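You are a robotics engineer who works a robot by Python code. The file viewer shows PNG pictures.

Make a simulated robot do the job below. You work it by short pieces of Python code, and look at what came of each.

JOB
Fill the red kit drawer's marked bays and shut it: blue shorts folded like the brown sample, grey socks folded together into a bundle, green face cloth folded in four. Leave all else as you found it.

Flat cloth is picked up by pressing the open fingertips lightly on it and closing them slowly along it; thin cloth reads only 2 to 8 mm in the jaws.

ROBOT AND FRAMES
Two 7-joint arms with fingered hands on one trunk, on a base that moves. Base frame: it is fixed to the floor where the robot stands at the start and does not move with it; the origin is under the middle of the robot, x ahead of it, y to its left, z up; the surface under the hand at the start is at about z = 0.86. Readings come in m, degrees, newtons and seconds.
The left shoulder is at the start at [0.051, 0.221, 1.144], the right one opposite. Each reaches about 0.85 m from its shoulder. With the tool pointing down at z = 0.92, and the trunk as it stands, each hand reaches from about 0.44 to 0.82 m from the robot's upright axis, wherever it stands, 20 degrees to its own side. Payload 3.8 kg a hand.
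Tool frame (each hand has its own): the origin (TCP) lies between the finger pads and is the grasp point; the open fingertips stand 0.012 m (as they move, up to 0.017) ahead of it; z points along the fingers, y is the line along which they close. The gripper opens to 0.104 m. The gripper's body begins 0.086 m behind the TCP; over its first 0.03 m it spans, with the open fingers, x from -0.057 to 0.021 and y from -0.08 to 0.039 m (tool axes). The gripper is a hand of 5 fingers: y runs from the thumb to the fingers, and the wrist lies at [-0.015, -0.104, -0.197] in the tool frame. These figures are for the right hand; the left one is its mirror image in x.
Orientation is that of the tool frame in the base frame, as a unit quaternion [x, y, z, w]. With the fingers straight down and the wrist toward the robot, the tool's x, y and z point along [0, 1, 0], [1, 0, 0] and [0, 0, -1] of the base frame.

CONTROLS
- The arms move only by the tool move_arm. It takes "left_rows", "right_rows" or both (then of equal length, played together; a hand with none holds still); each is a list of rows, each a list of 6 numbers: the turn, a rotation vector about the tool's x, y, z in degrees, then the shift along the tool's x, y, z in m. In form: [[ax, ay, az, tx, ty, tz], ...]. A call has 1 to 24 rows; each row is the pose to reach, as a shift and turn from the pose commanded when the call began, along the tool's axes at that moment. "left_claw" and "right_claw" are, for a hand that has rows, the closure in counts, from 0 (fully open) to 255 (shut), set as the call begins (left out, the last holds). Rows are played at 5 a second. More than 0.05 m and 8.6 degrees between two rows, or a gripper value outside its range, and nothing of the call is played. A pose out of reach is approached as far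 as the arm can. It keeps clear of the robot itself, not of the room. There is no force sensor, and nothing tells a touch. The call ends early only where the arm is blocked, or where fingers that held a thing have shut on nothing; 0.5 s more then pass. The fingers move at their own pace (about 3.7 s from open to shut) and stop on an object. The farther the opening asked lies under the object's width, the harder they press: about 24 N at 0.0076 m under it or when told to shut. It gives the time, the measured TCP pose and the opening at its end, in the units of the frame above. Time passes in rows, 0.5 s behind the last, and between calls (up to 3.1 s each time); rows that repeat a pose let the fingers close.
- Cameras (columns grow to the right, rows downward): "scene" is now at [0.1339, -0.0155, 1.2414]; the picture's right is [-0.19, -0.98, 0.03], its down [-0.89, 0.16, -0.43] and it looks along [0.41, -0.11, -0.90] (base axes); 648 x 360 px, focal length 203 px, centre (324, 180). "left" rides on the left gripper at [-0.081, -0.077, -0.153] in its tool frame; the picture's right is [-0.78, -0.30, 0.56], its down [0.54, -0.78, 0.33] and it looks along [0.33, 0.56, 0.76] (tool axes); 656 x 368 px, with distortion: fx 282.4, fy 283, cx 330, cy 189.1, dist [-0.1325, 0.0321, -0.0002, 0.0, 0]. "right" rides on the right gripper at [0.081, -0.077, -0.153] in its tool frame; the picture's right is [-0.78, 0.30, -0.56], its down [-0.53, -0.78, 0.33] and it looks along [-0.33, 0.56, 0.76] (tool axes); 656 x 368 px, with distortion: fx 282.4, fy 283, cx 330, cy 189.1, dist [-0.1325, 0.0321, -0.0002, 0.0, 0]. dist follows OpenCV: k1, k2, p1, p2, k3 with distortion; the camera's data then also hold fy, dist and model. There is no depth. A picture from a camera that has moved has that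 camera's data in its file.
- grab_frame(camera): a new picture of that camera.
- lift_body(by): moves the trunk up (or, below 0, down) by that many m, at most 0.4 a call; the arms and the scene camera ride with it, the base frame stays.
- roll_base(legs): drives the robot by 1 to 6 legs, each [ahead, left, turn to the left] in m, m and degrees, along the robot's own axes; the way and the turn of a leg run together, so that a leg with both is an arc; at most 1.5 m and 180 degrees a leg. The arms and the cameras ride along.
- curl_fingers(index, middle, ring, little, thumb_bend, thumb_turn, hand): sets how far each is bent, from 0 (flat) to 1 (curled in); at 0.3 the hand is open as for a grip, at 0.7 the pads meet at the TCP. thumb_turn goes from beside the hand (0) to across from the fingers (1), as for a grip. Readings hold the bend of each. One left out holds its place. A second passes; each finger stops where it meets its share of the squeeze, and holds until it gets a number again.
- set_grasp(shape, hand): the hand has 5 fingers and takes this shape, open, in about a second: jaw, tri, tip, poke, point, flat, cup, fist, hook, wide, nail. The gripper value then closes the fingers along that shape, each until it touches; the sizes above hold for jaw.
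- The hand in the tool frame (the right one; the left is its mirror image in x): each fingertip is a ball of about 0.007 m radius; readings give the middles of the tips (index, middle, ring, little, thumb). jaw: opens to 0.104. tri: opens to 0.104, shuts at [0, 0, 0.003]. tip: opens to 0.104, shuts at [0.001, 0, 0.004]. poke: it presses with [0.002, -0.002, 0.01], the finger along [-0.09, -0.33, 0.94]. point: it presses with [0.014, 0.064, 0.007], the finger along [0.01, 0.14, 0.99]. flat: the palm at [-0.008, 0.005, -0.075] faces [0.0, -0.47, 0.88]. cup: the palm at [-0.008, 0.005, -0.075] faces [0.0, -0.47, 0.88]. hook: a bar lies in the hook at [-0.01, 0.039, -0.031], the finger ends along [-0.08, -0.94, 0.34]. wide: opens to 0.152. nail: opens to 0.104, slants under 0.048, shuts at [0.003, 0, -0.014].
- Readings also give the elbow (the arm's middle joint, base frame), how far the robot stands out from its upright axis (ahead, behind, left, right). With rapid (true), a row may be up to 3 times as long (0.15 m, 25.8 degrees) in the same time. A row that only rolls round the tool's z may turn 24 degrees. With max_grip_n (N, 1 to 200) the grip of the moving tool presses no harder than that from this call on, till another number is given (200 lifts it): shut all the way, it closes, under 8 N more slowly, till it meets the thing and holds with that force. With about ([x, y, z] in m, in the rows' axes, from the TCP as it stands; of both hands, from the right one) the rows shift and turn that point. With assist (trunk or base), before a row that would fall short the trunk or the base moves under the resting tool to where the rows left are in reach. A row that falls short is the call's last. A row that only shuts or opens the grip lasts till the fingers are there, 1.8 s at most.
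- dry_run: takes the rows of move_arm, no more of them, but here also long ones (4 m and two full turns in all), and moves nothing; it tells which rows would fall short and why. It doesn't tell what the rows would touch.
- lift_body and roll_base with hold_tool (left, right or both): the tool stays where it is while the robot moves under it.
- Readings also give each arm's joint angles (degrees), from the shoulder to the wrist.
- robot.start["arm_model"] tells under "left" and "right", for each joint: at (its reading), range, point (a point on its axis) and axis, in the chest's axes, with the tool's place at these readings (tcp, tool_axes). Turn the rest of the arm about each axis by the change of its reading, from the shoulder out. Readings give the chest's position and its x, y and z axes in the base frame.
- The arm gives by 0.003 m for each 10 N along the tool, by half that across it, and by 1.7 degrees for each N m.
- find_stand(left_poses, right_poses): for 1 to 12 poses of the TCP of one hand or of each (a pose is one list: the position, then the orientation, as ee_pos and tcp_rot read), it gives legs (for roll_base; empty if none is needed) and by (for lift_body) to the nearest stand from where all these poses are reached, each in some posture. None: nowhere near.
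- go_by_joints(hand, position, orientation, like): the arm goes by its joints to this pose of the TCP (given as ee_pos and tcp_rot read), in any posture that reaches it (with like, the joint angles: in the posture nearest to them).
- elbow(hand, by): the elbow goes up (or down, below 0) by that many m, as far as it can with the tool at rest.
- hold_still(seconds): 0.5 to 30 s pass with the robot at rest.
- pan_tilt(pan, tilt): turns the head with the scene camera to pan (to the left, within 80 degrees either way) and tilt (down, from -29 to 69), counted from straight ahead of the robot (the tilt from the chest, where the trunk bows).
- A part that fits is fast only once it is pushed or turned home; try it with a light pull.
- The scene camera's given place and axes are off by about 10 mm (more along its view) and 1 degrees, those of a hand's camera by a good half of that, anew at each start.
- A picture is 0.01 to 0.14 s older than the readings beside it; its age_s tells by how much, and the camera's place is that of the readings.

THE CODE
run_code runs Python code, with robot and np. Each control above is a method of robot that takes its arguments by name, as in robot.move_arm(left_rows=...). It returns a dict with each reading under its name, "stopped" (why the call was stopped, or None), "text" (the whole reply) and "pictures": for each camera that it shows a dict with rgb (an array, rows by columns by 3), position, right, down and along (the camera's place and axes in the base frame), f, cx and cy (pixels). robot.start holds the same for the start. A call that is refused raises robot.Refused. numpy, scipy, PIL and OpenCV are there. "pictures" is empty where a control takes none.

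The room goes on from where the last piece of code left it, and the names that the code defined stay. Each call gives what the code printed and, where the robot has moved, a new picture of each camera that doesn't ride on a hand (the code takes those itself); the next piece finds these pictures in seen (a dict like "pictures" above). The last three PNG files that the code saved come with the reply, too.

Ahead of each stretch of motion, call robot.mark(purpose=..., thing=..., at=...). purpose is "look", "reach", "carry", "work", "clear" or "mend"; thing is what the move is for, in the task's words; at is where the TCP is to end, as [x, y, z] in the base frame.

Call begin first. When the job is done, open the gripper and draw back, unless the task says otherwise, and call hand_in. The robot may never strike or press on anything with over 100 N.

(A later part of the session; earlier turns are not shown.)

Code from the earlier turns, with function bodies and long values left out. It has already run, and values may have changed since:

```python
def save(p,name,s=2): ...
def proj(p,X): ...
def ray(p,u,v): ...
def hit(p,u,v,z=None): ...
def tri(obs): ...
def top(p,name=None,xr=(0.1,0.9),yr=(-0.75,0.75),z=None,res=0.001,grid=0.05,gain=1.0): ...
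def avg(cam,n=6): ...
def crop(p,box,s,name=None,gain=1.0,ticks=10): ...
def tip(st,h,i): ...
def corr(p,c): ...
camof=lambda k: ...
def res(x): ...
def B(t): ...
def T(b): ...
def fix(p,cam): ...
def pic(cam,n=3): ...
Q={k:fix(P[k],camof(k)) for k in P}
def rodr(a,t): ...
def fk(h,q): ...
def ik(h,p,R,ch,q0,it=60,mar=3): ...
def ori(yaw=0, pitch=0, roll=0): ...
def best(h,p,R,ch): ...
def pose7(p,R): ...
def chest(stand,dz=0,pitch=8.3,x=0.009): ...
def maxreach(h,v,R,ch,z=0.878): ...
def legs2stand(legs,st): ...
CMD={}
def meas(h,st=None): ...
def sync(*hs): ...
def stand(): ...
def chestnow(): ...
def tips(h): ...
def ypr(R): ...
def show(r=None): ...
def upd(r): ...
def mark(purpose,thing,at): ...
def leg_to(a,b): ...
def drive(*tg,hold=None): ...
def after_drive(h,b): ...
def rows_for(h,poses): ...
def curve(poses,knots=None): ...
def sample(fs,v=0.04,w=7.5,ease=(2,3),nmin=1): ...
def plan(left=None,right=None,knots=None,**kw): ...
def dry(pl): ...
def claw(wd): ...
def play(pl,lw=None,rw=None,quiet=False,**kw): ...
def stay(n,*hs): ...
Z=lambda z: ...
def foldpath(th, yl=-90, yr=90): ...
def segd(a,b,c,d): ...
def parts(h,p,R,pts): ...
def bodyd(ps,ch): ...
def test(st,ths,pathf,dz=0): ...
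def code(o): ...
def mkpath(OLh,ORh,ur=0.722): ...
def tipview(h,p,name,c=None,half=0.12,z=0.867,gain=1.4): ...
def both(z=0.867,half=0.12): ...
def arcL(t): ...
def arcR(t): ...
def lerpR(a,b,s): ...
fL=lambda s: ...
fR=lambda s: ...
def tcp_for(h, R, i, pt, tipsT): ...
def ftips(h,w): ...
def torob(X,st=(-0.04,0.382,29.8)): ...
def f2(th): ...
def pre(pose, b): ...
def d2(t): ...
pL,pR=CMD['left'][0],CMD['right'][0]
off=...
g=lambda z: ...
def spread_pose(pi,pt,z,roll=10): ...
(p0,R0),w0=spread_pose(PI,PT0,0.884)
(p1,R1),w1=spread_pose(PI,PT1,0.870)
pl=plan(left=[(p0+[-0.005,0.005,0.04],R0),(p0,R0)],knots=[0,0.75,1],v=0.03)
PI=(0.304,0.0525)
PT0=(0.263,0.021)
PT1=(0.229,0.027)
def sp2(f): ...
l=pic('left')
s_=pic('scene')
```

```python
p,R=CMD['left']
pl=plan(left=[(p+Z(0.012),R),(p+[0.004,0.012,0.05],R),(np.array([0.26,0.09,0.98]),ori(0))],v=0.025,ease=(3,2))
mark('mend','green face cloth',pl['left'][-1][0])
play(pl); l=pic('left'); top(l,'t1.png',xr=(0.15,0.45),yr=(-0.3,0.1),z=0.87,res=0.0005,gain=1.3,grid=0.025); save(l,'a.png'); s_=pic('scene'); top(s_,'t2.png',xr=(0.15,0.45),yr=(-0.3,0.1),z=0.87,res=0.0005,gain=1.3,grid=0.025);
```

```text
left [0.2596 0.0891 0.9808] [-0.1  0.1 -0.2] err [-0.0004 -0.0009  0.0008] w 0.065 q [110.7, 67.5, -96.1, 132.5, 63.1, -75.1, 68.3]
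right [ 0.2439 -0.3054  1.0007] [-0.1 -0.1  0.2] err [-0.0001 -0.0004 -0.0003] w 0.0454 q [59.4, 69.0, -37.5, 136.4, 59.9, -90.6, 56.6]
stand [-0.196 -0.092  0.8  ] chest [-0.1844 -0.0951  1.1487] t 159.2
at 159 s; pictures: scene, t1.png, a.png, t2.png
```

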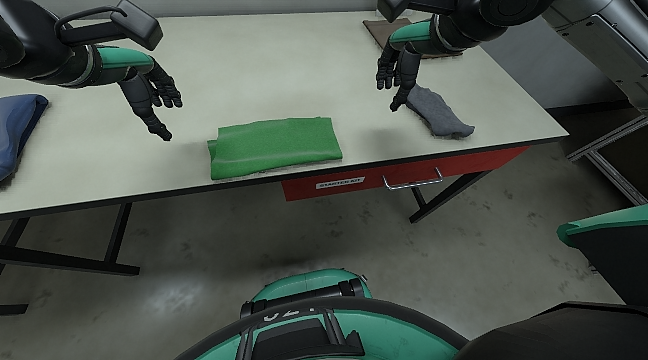

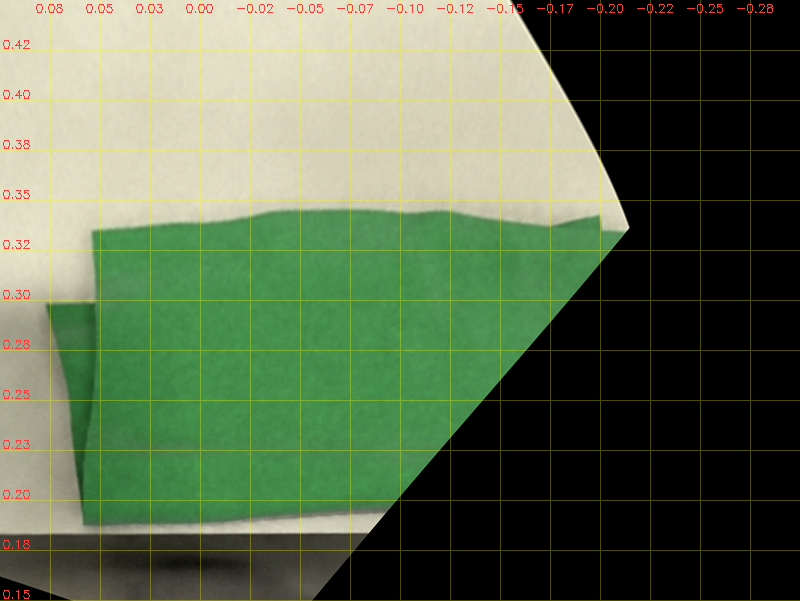

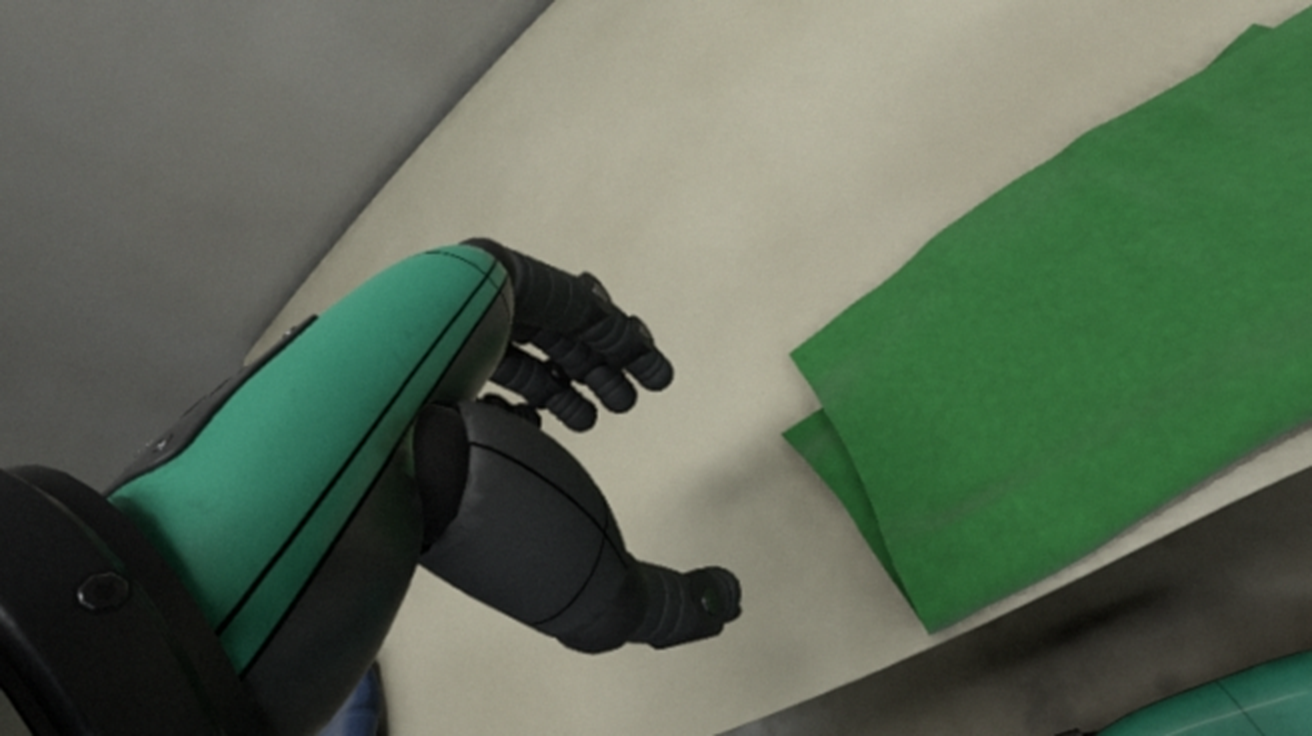

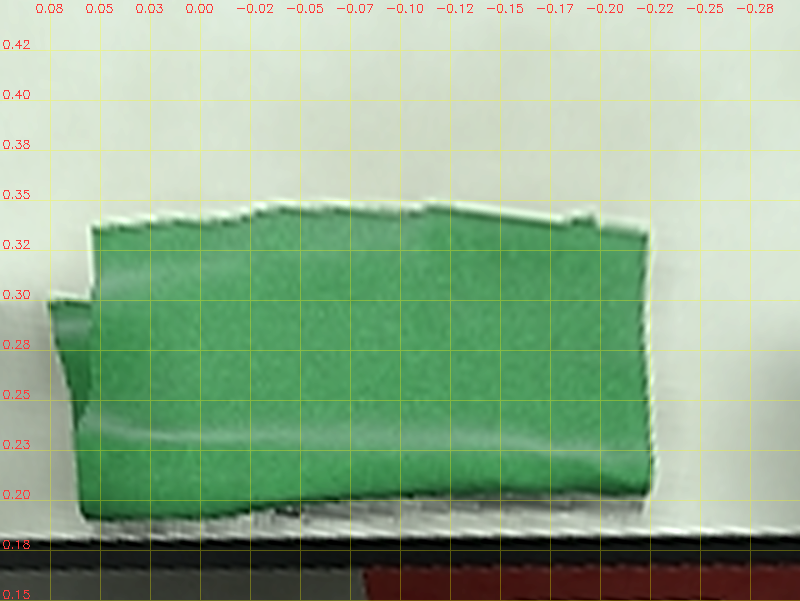

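```python
PI=(0.3275,0.039); PT=(0.277,0.0635)
(p0,R0),w0=spread_pose(PI,PT,0.884); print(p0,ypr(R0),w0)
pl=plan(left=[(p0+[-0.005,0.005,0.04],R0),(p0,R0)],knots=[0,0.7,1],v=0.03)
if dry({'left':pl['left']+[(p0+Z(-0.014),R0)]}):
    mark('mend','green face cloth',p0+Z(-0.014))
    play(pl,lw=w0); l=pic('left'); tipview('left',l,'t1.png',z=0.867,half=0.09); print(tips('left'))
```

```text
[0.3032 0.0532 0.8881] [-19.7   1.8  10. ] 0.04000770556114988
7 rows: every row is in reach
left [0.3031 0.0529 0.8884] [-19.8   1.8  10. ] err [-0.0001 -0.0003  0.0003] w 0.0389 q [101.3, 55.9, -104.3, 122.7, 46.5, -62.0, 56.7]
right [ 0.2438 -0.3052  1.0008] [-0.1 -0.1  0.2] err [-0.0002 -0.0002 -0.0002] w 0.0454 q [59.3, 69.0, -37.5, 136.4, 59.8, -90.5, 56.6]
stand [-0.196 -0.092  0.8  ] chest [-0.1848 -0.095   1.1491] t 160.7
[[0.3274 0.0384 0.8837]
 [0.3324 0.0546 0.8872]
 [0.339  0.0678 0.8946]
 [0.3442 0.0811 0.9084]
 [0.2764 0.0629 0.884 ]]
at 161 s; pictures: scene, t1.png
```

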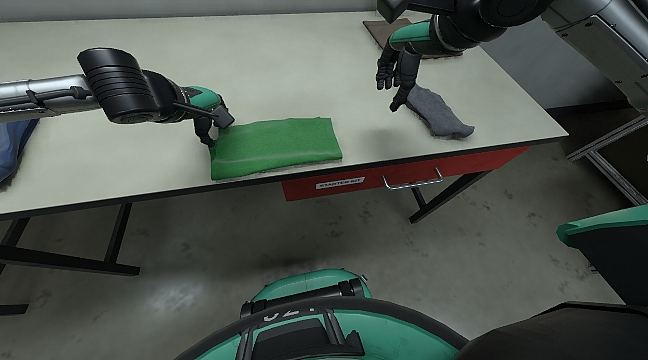

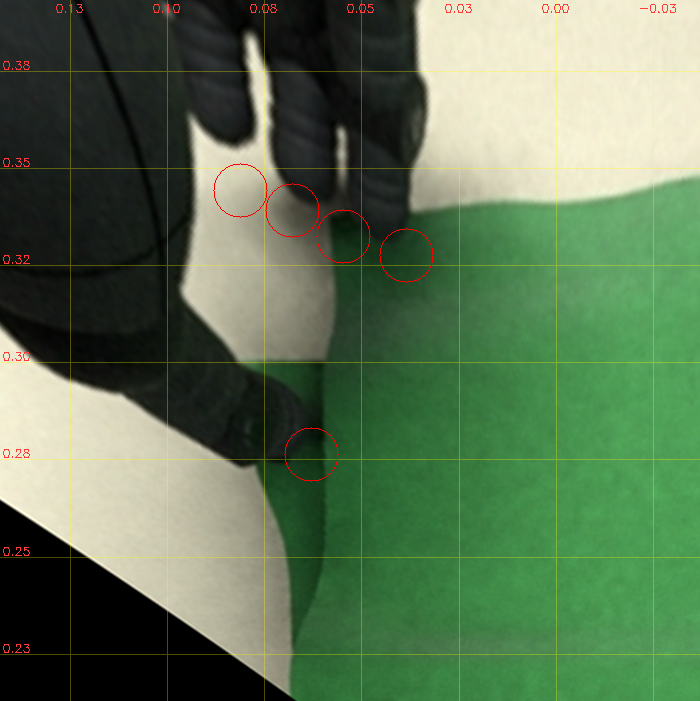

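```python
p=CMD['left'][0]+[0.002,0.004,-0.0135]; R0=CMD['left'][1]; e=ypr(R0)
play(plan(left=[(p,R0)],v=0.008,ease=(1,2))); print(tips('left')[:,2])
play({'left':[(p,ori(e[0],a,10)) for a in (2,2.3,2.7,3.2,3.8,4.5,5,5)]},lw=0.003); print(tips('left'))
l=pic('left'); save(l,'a.png'); s_=pic('scene'); top(s_,'t2.png',xr=(0.15,0.45),yr=(-0.3,0.1),z=0.87,res=0.0005,gain=1.3,grid=0.025);
```

```text
left [0.3051 0.0558 0.8771] [-19.9   1.9  10. ] err [-0.0001 -0.0015  0.0025] w 0.0389 q [99.9, 55.9, -104.8, 121.8, 44.7, -60.8, 56.9]
right [ 0.2433 -0.3056  1.0012] [-0.1 -0.1  0.2] err [-0.0007 -0.0006  0.0002] w 0.0454 q [59.3, 69.0, -37.5, 136.4, 59.8, -90.5, 56.6]
stand [-0.196 -0.092  0.8  ] chest [-0.1854 -0.0951  1.1493] t 161.6
[0.8725 0.876  0.8834 0.8972 0.8726]
left [0.3057 0.0567 0.8768] [-19.8   5.2  10.2] err [ 0.0005 -0.0006  0.0022] w 0.0035 q [98.5, 57.6, -104.9, 123.9, 39.2, -59.7, 59.9]
right [ 0.2437 -0.3055  1.001 ] [-0.1 -0.1  0.2] err [-0.0003 -0.0005 -0.    ] w 0.0454 q [59.3, 69.0, -37.5, 136.4, 59.8, -90.5, 56.6]
stand [-0.196 -0.092  0.8  ] chest [-0.1851 -0.0949  1.1493] t 163.7
[[0.3121 0.0492 0.8727]
 [0.3169 0.0643 0.8762]
 [0.317  0.0809 0.8814]
 [0.3216 0.0919 0.8964]
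 [0.2973 0.0608 0.8738]]
at 164 s; pictures: scene, a.png, t2.png
```

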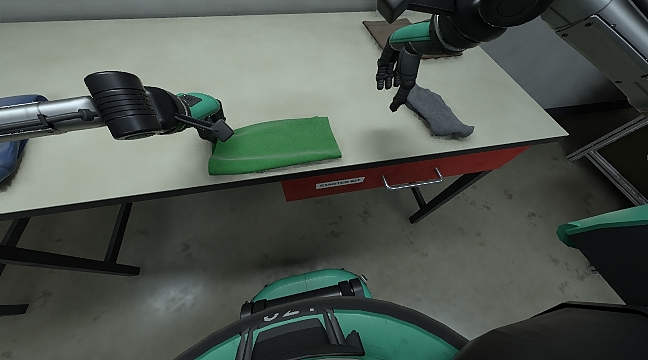

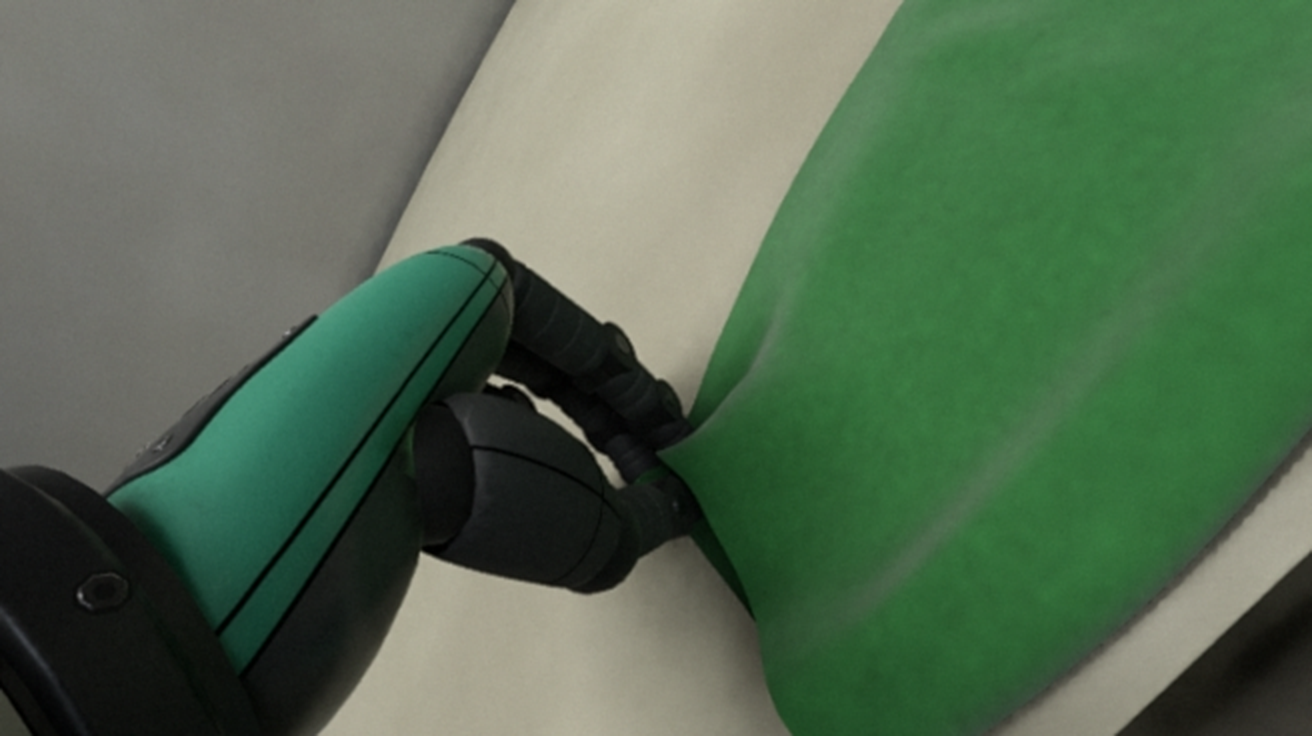

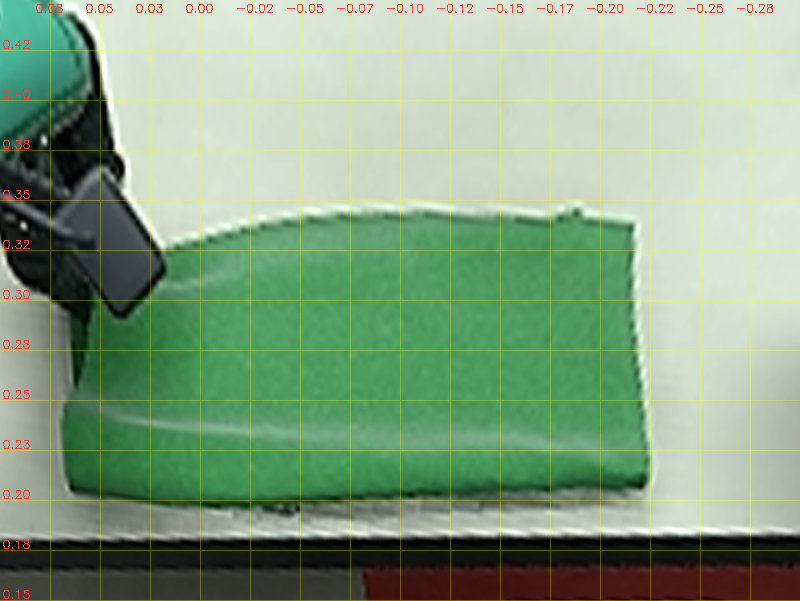

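```python
import inspect
show()
print(CMD)
print(list(Q.keys()))
```

```text
left [0.3057 0.0567 0.8768] [-19.8   5.2  10.2] err [ 0.0005 -0.0006  0.0022] w 0.0035 q [98.5, 57.6, -104.9, 123.9, 39.2, -59.7, 59.9]
right [ 0.2437 -0.3055  1.001 ] [-0.1 -0.1  0.2] err [-0.0003 -0.0005 -0.    ] w 0.0454 q [59.3, 69.0, -37.5, 136.4, 59.8, -90.5, 56.6]
stand [-0.196 -0.092  0.8  ] chest [-0.1851 -0.0949  1.1493] t 163.7
{'left': (array([0.3052, 0.0572, 0.8746]), Rotation.from_matrix(array([[ 0.3177,  0.9379,  0.1393],
                            [ 0.9323, -0.3358,  0.1346],
                            [ 0.173 ,  0.0872, -0.9811]]))), 'right': (array([ 0.244, -0.305,  1.001]), Rotation.from_matrix(array([[ 0.,  1.,  0.],
                            [ 1.,  0.,  0.],
                            [ 0.,  0., -1.]])))}
['scene', 'left', 'right', 'sL', 'sR', 's2', 'l2', 'r2', 's3', 'l3', 'r3', 'l4', 'r4', 'l5', 'r5', 'l6', 'r6', 's6', 'l7', 'r7', 's7', 's8', 'l8', 'r8', 's9', 's10', 's11', 'r11', 'l11']
at 164 s; pictures: none, as the robot has not moved
```

```python
p,R=CMD['left']
mark('clear','green face cloth',(0.29,0.10,0.98))
play(plan(left=[(p+Z(0.008),R)],nmin=2),quiet=True)
play(plan(left=[(p+Z(0.014),R)],nmin=5),lw=0.04,quiet=True)
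play(plan(left=[(p+[0,0.005,0.05],R),((0.29,0.09,0.98),ori(-10,0,0))]),lw=0.05)
s=pic('scene'); Q['s12']=s
top(s,'t.png',xr=(0.1,0.55),yr=(-0.35,0.25),z=0.866,res=0.0006,gain=1.3)
l,r=both(half=0.16)
```

```text
left [0.2903 0.089  0.9808] [-10.    0.4  -0.1] err [ 0.0003 -0.001   0.0008] w 0.0496 q [109.0, 66.5, -95.4, 125.3, 66.8, -66.9, 53.7]
right [ 0.2439 -0.3054  1.0008] [-0.1 -0.1  0.2] err [-0.0001 -0.0004 -0.0002] w 0.0454 q [59.2, 69.0, -37.6, 136.4, 59.7, -90.4, 56.6]
stand [-0.196 -0.092  0.8  ] chest [-0.1848 -0.0948  1.1497] t 168.2
at 168 s; pictures: scene, t.png, t1.png, a.png
```

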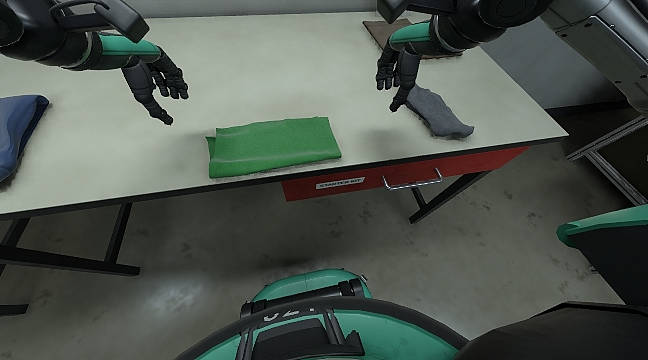

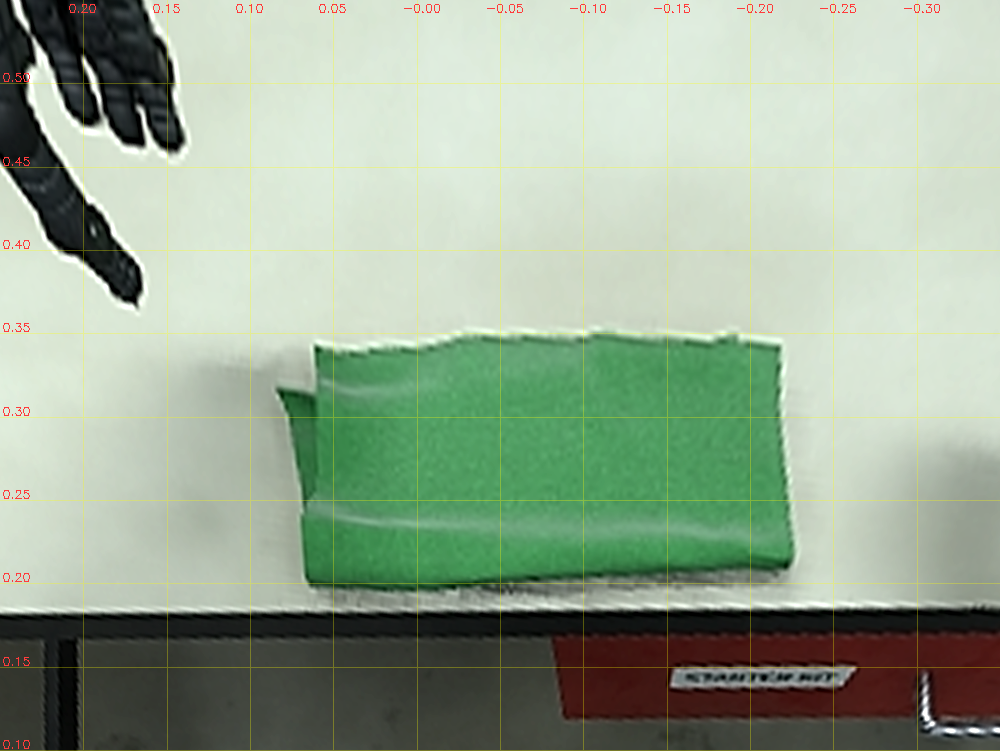

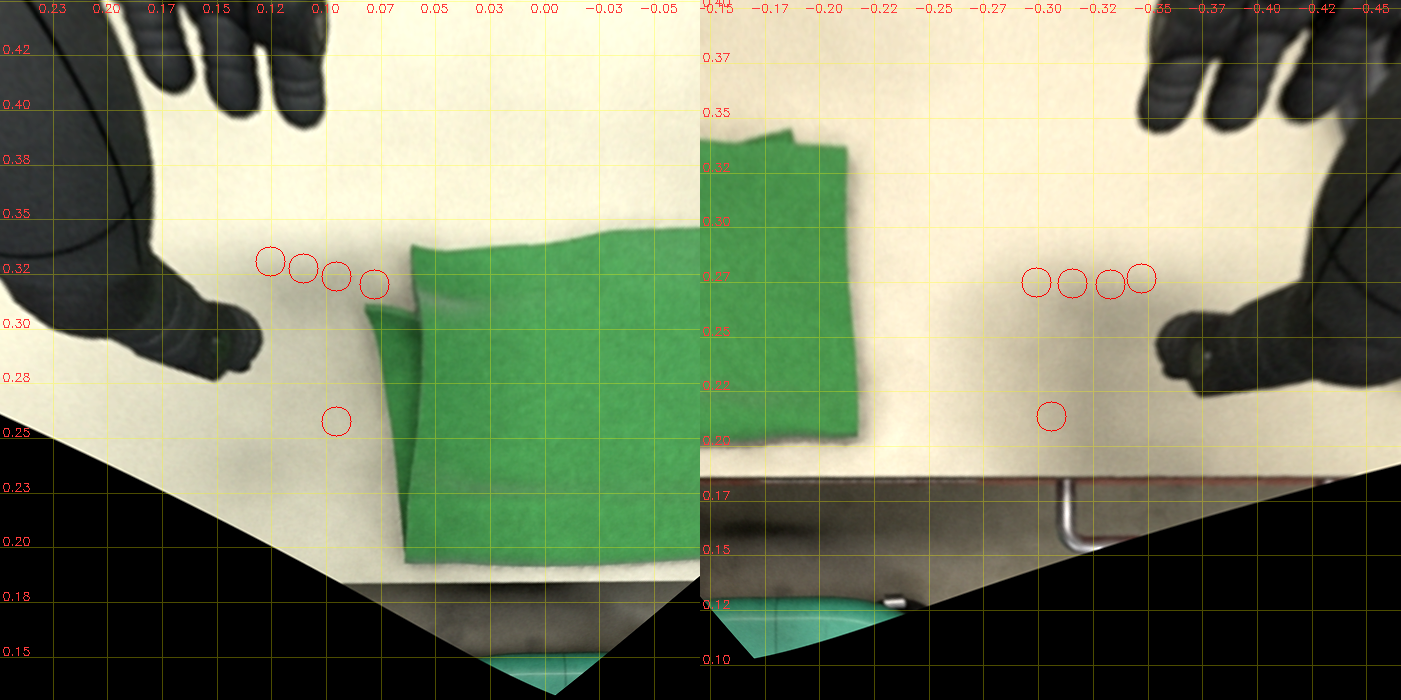

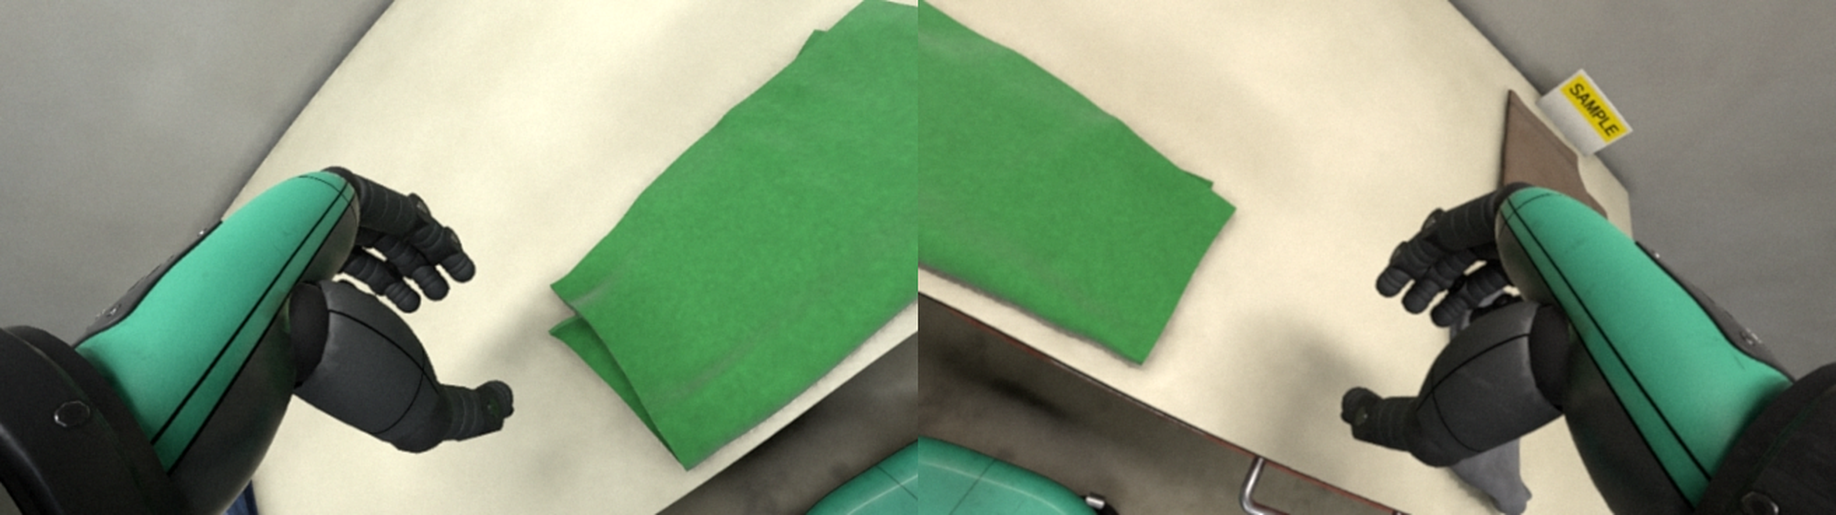

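```python
Q['l12']=l; Q['r12']=r
top(l,'t1.png',xr=(0.17,0.39),yr=(-0.25,0.12),z=0.866,res=0.0003,grid=0.02,gain=1.3)
top(r,'t2.png',xr=(0.17,0.39),yr=(-0.25,0.12),z=0.866,res=0.0003,grid=0.02,gain=1.3)
def pf(s):
    L=[((0.332,0.034,0.875),ori(-85,2,0)),((0.255,0.035,0.975),ori(-80,0,0)),((0.305,0.04,0.88),ori(-78,2,0))][s]
    R=[((0.3075,-0.208,0.875),ori(0,2,0)),((0.255,-0.195,0.965),ori(4,0,0)),((0.31,-0.19,0.88),ori(8,2,0))][s]
    return (np.array(L[0]),L[1]),(np.array(R[0]),R[1])
for o in test(stand(),[0,1,2],pf): print(np.round(o[:5],3),np.round(o[5]),np.round(o[6]))
pl=plan(left=[((0.32,0.05,0.94),ori(-60,2,0)),((0.332,0.034,0.895),ori(-85,2,0))],right=[((0.29,-0.235,0.95),ori(0,2,0)),((0.3075,-0.208,0.895),ori(0,2,0))]); dry(pl)
```

```text
[0.    0.    0.246 0.174 0.145] [ 79.  46. -75.  86. 107. -65. -54.] [-48. 144.  40. 121.  51. -50. 102.]
[0.    0.    0.188 0.133 0.124] [ 87.  58. -72. 110. 106. -68. -32.] [-31. 139.  42. 131.  70. -53.  90.]
[0.    0.    0.247 0.175 0.136] [ 78.  53. -76.  98. 103. -59. -43.] [-49. 144.  41. 120.  52. -45.  95.]
12 rows: every row is in reach
at 168 s; pictures: scene, t1.png, t2.png
```

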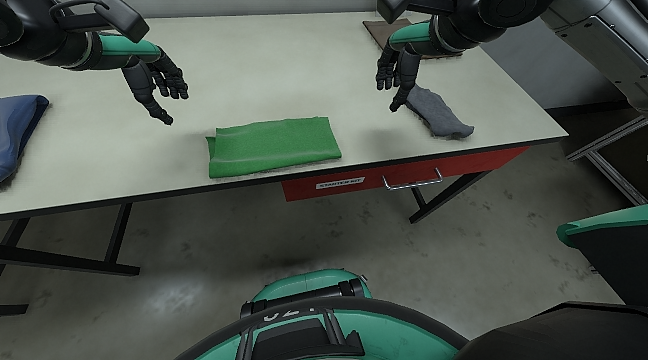

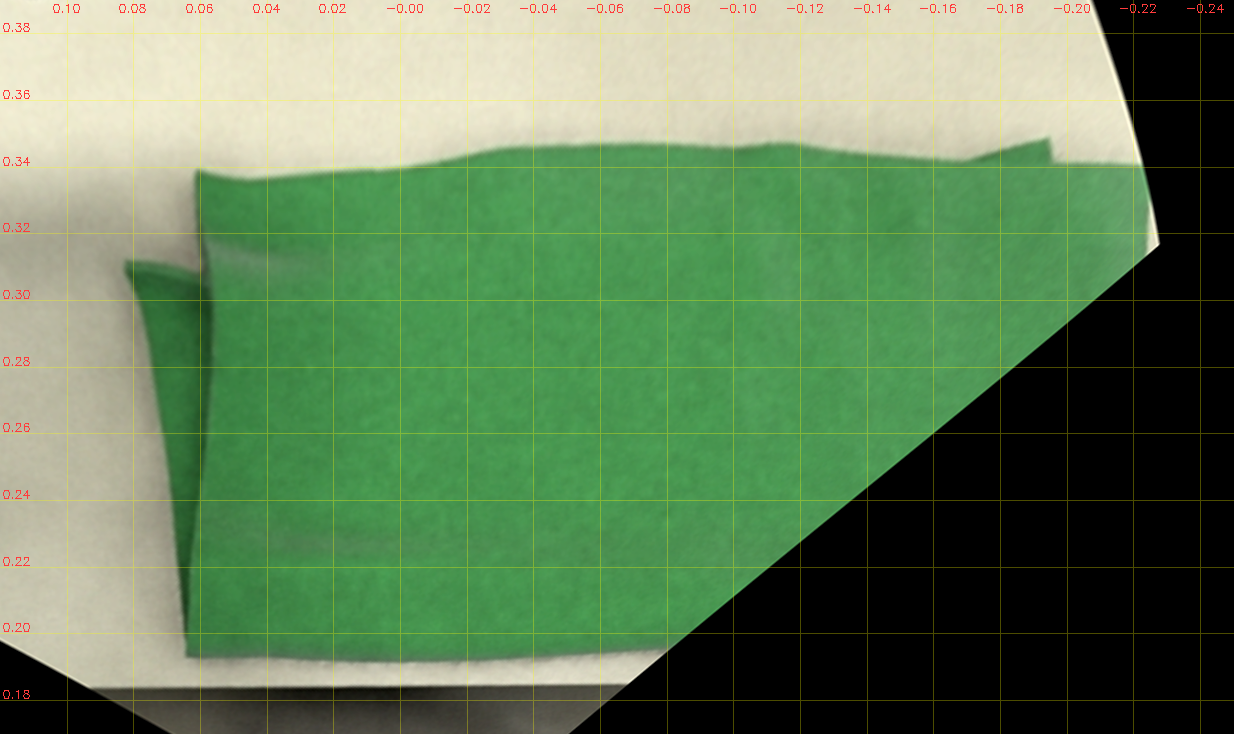

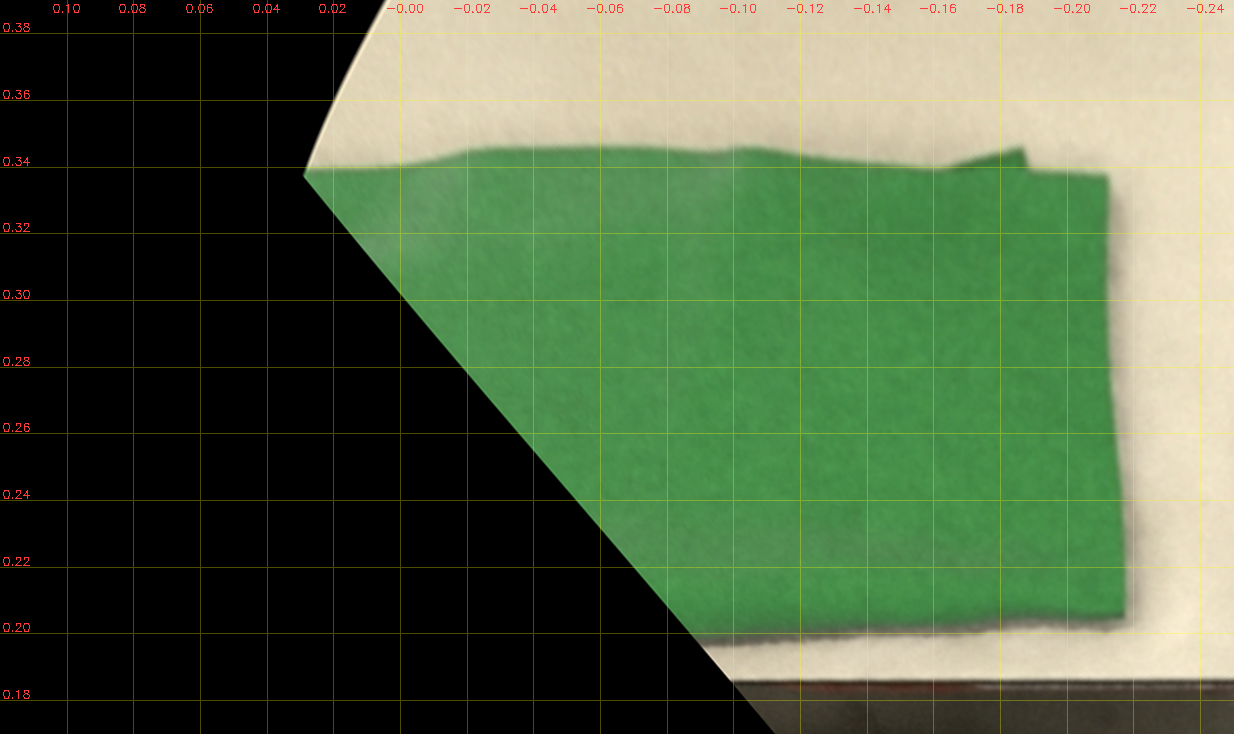

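```python
mark('mend','green face cloth',(0.332,0.034,0.89))
pl=plan(left=[((0.32,0.05,0.94),ori(-60,2,0)),((0.331,0.032,0.89),ori(-85,2,0))],right=[((0.29,-0.235,0.95),ori(0,2,0)),((0.306,-0.208,0.89),ori(0,2,0))])
play(pl,lw=0.034,rw=0.034)
l,r=both(half=0.07)
print(np.round(tips('left'),4)); print(np.round(tips('right'),4))
```

```text
left [0.3304 0.0313 0.8908] [-85.1   2.1   0. ] err [-0.0006 -0.0007  0.0008] w 0.0326 q [91.3, 48.3, -89.8, 88.1, 117.1, -59.4, -56.1]
right [ 0.3062 -0.2083  0.8905] [-0.1  2.1 -0. ] err [ 0.0002 -0.0003  0.0005] w 0.0341 q [58.3, 45.8, -57.8, 122.0, 32.1, -87.1, 62.5]
stand [-0.196 -0.092  0.8  ] chest [-0.1845 -0.0948  1.1482] t 171.1
[[0.3266 0.006  0.8873]
 [0.3431 0.008  0.8875]
 [0.3596 0.0098 0.8916]
 [0.3757 0.009  0.904 ]
 [0.3279 0.0564 0.8879]]
[[ 0.3301 -0.2019  0.8874]
 [ 0.3303 -0.2188  0.8872]
 [ 0.3308 -0.2353  0.8909]
 [ 0.3326 -0.2507  0.9036]
 [ 0.2829 -0.2074  0.8863]]
at 171 s; pictures: scene, t1.png, a.png
```

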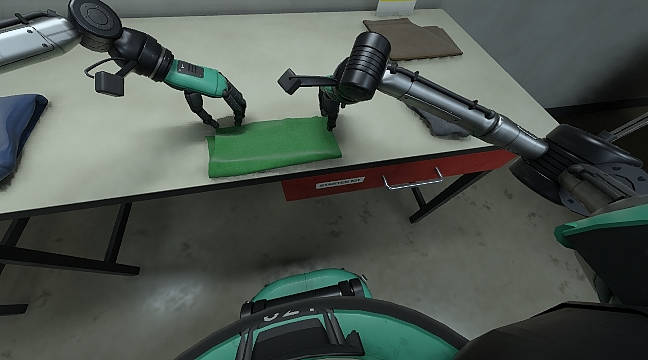

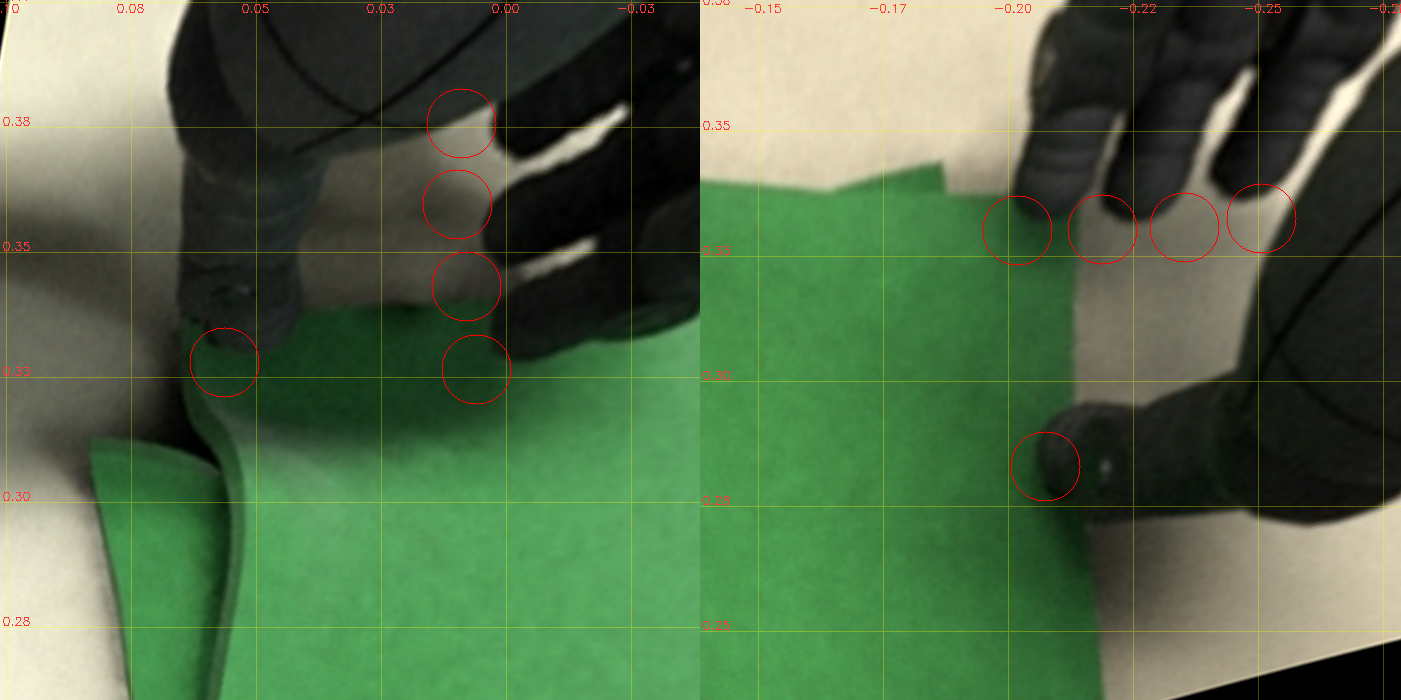

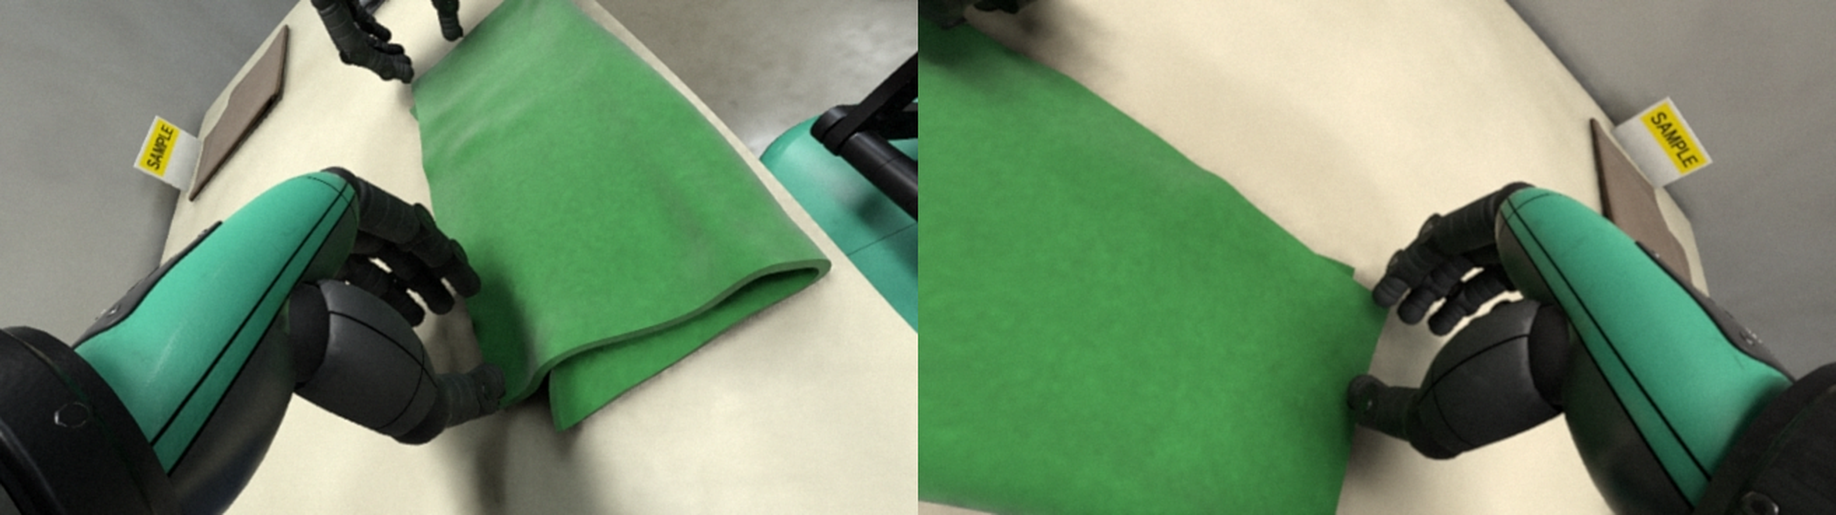

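```python
mark('mend','green face cloth',(0.331,0.018,0.874))
pL=np.array([0.331,0.031,0.8738]); pR=np.array([0.306,-0.206,0.8742])
play(plan(left=[(pL,ori(-85,2,0))],right=[(pR,ori(0,2,0))],nmin=3))
n=10; ss=np.clip((np.arange(1,n+1))/6.5,0,1)
play({'left':[(pL+np.array([0.001,-0.013,0])*s,ori(-85,2,0)) for s in ss],'right':[(pR+np.array([-0.010,0,0])*s,ori(0,2,0)) for s in ss]},lw=0,rw=0)
l,r=both(half=0.07)
```

```text
left [0.331  0.0303 0.8763] [-85.    2.1   0.2] err [-0.     -0.0007  0.0025] w 0.0328 q [90.5, 47.6, -91.3, 87.2, 117.3, -57.5, -57.3]
right [ 0.3056 -0.2065  0.8766] [-0.1  2.1 -0. ] err [-0.0004 -0.0005  0.0024] w 0.0347 q [56.8, 45.6, -58.9, 121.1, 30.2, -85.4, 63.0]
stand [-0.196 -0.092  0.8  ] chest [-0.1859 -0.0948  1.1495] t 172.3
left [0.3326 0.0181 0.877 ] [-84.9   2.2   0.3] err [0.0006 0.0001 0.0032] w 0.0 q [90.5, 46.0, -91.2, 86.9, 116.6, -57.0, -55.9]
right [ 0.2958 -0.2063  0.877 ] [-0.1  2.2  0. ] err [-0.0002 -0.0003  0.0028] w 0.0 q [56.0, 46.4, -58.8, 123.2, 29.8, -86.1, 63.9]
stand [-0.196 -0.092  0.8  ] chest [-0.1858 -0.0946  1.1494] t 174.8
at 175 s; pictures: scene, t1.png, a.png
```

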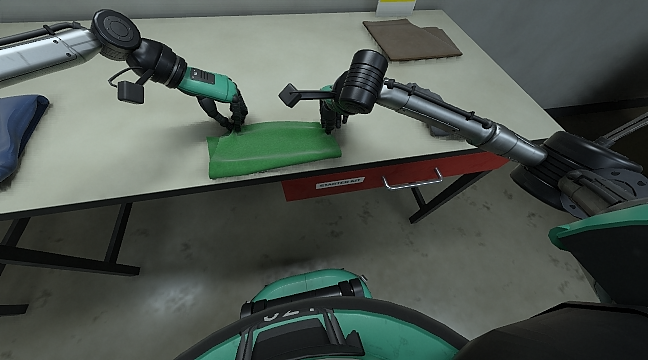

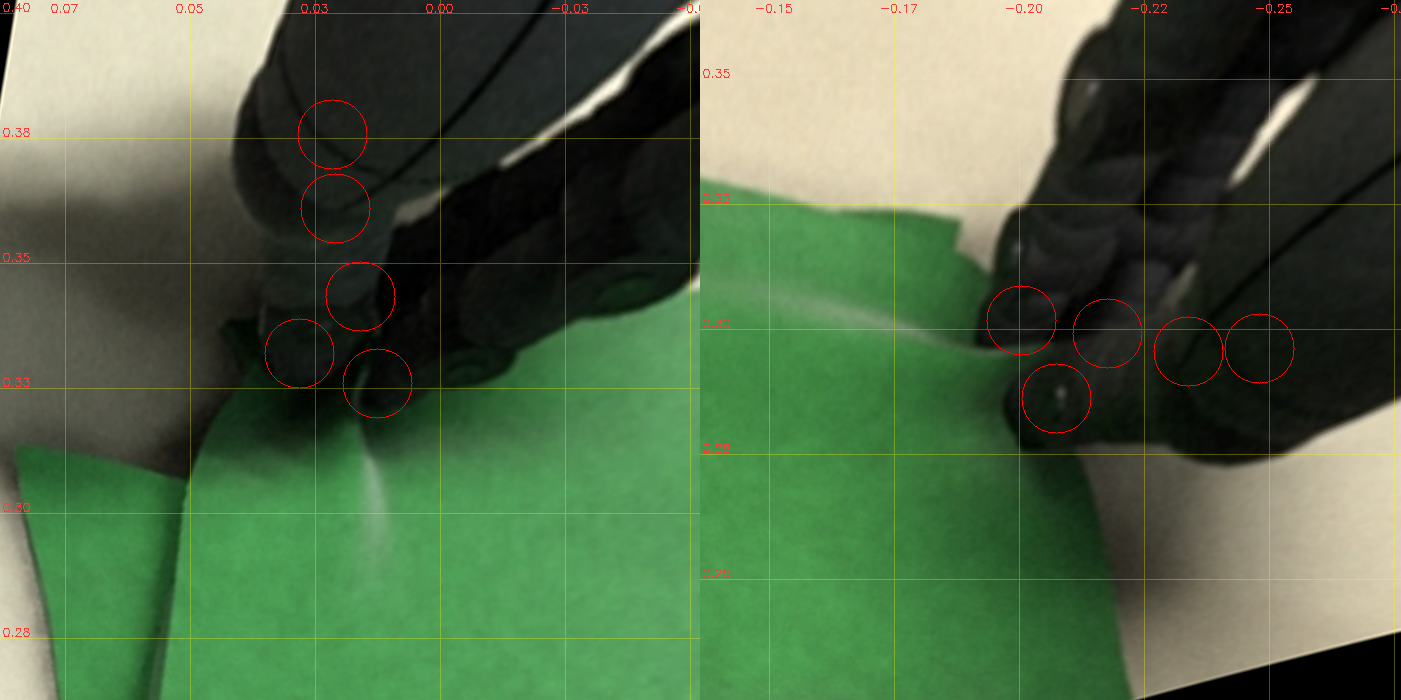

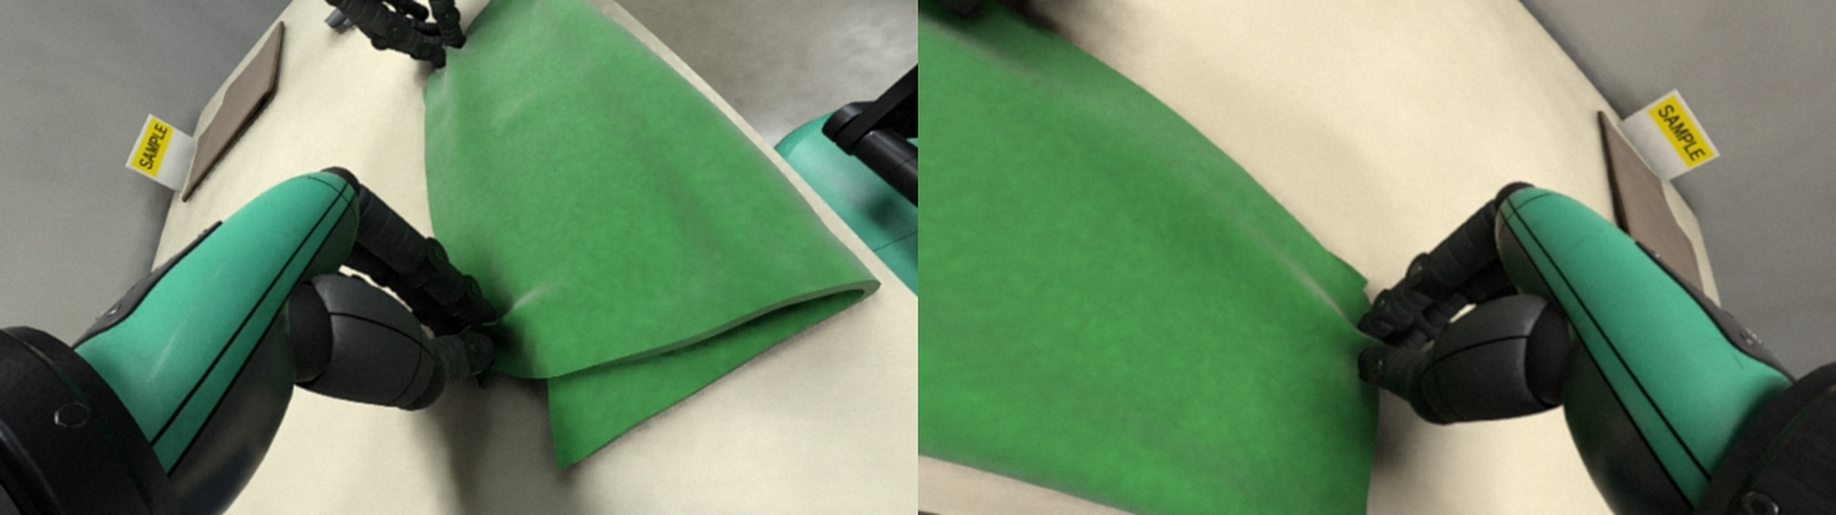

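```python
mark('mend','green face cloth',(0.26,0.03,0.965))
pl=plan(left=[((0.315,0.02,0.92),ori(-84,2,0)),((0.265,0.026,0.968),ori(-81,0,0))],right=[((0.286,-0.204,0.912),ori(1,2,0)),((0.255,-0.197,0.952),ori(4,0,0))],v=0.02)
play(pl)
l,r=both(half=0.13)
```

```text
left [0.2655 0.0254 0.9681] [-80.9   0.2   0.3] err [ 0.0005 -0.0006  0.0001] w 0.0 q [101.2, 58.2, -89.7, 108.5, 113.2, -60.7, -36.6]
right [ 0.2545 -0.1971  0.952 ] [3.9 0.1 0.1] err [-0.0005 -0.0001 -0.    ] w 0.0 q [62.5, 46.6, -52.9, 131.9, 42.3, -97.4, 62.4]
stand [-0.196 -0.092  0.8  ] chest [-0.1842 -0.0946  1.1487] t 176.8
at 177 s; pictures: scene, t1.png, a.png
```

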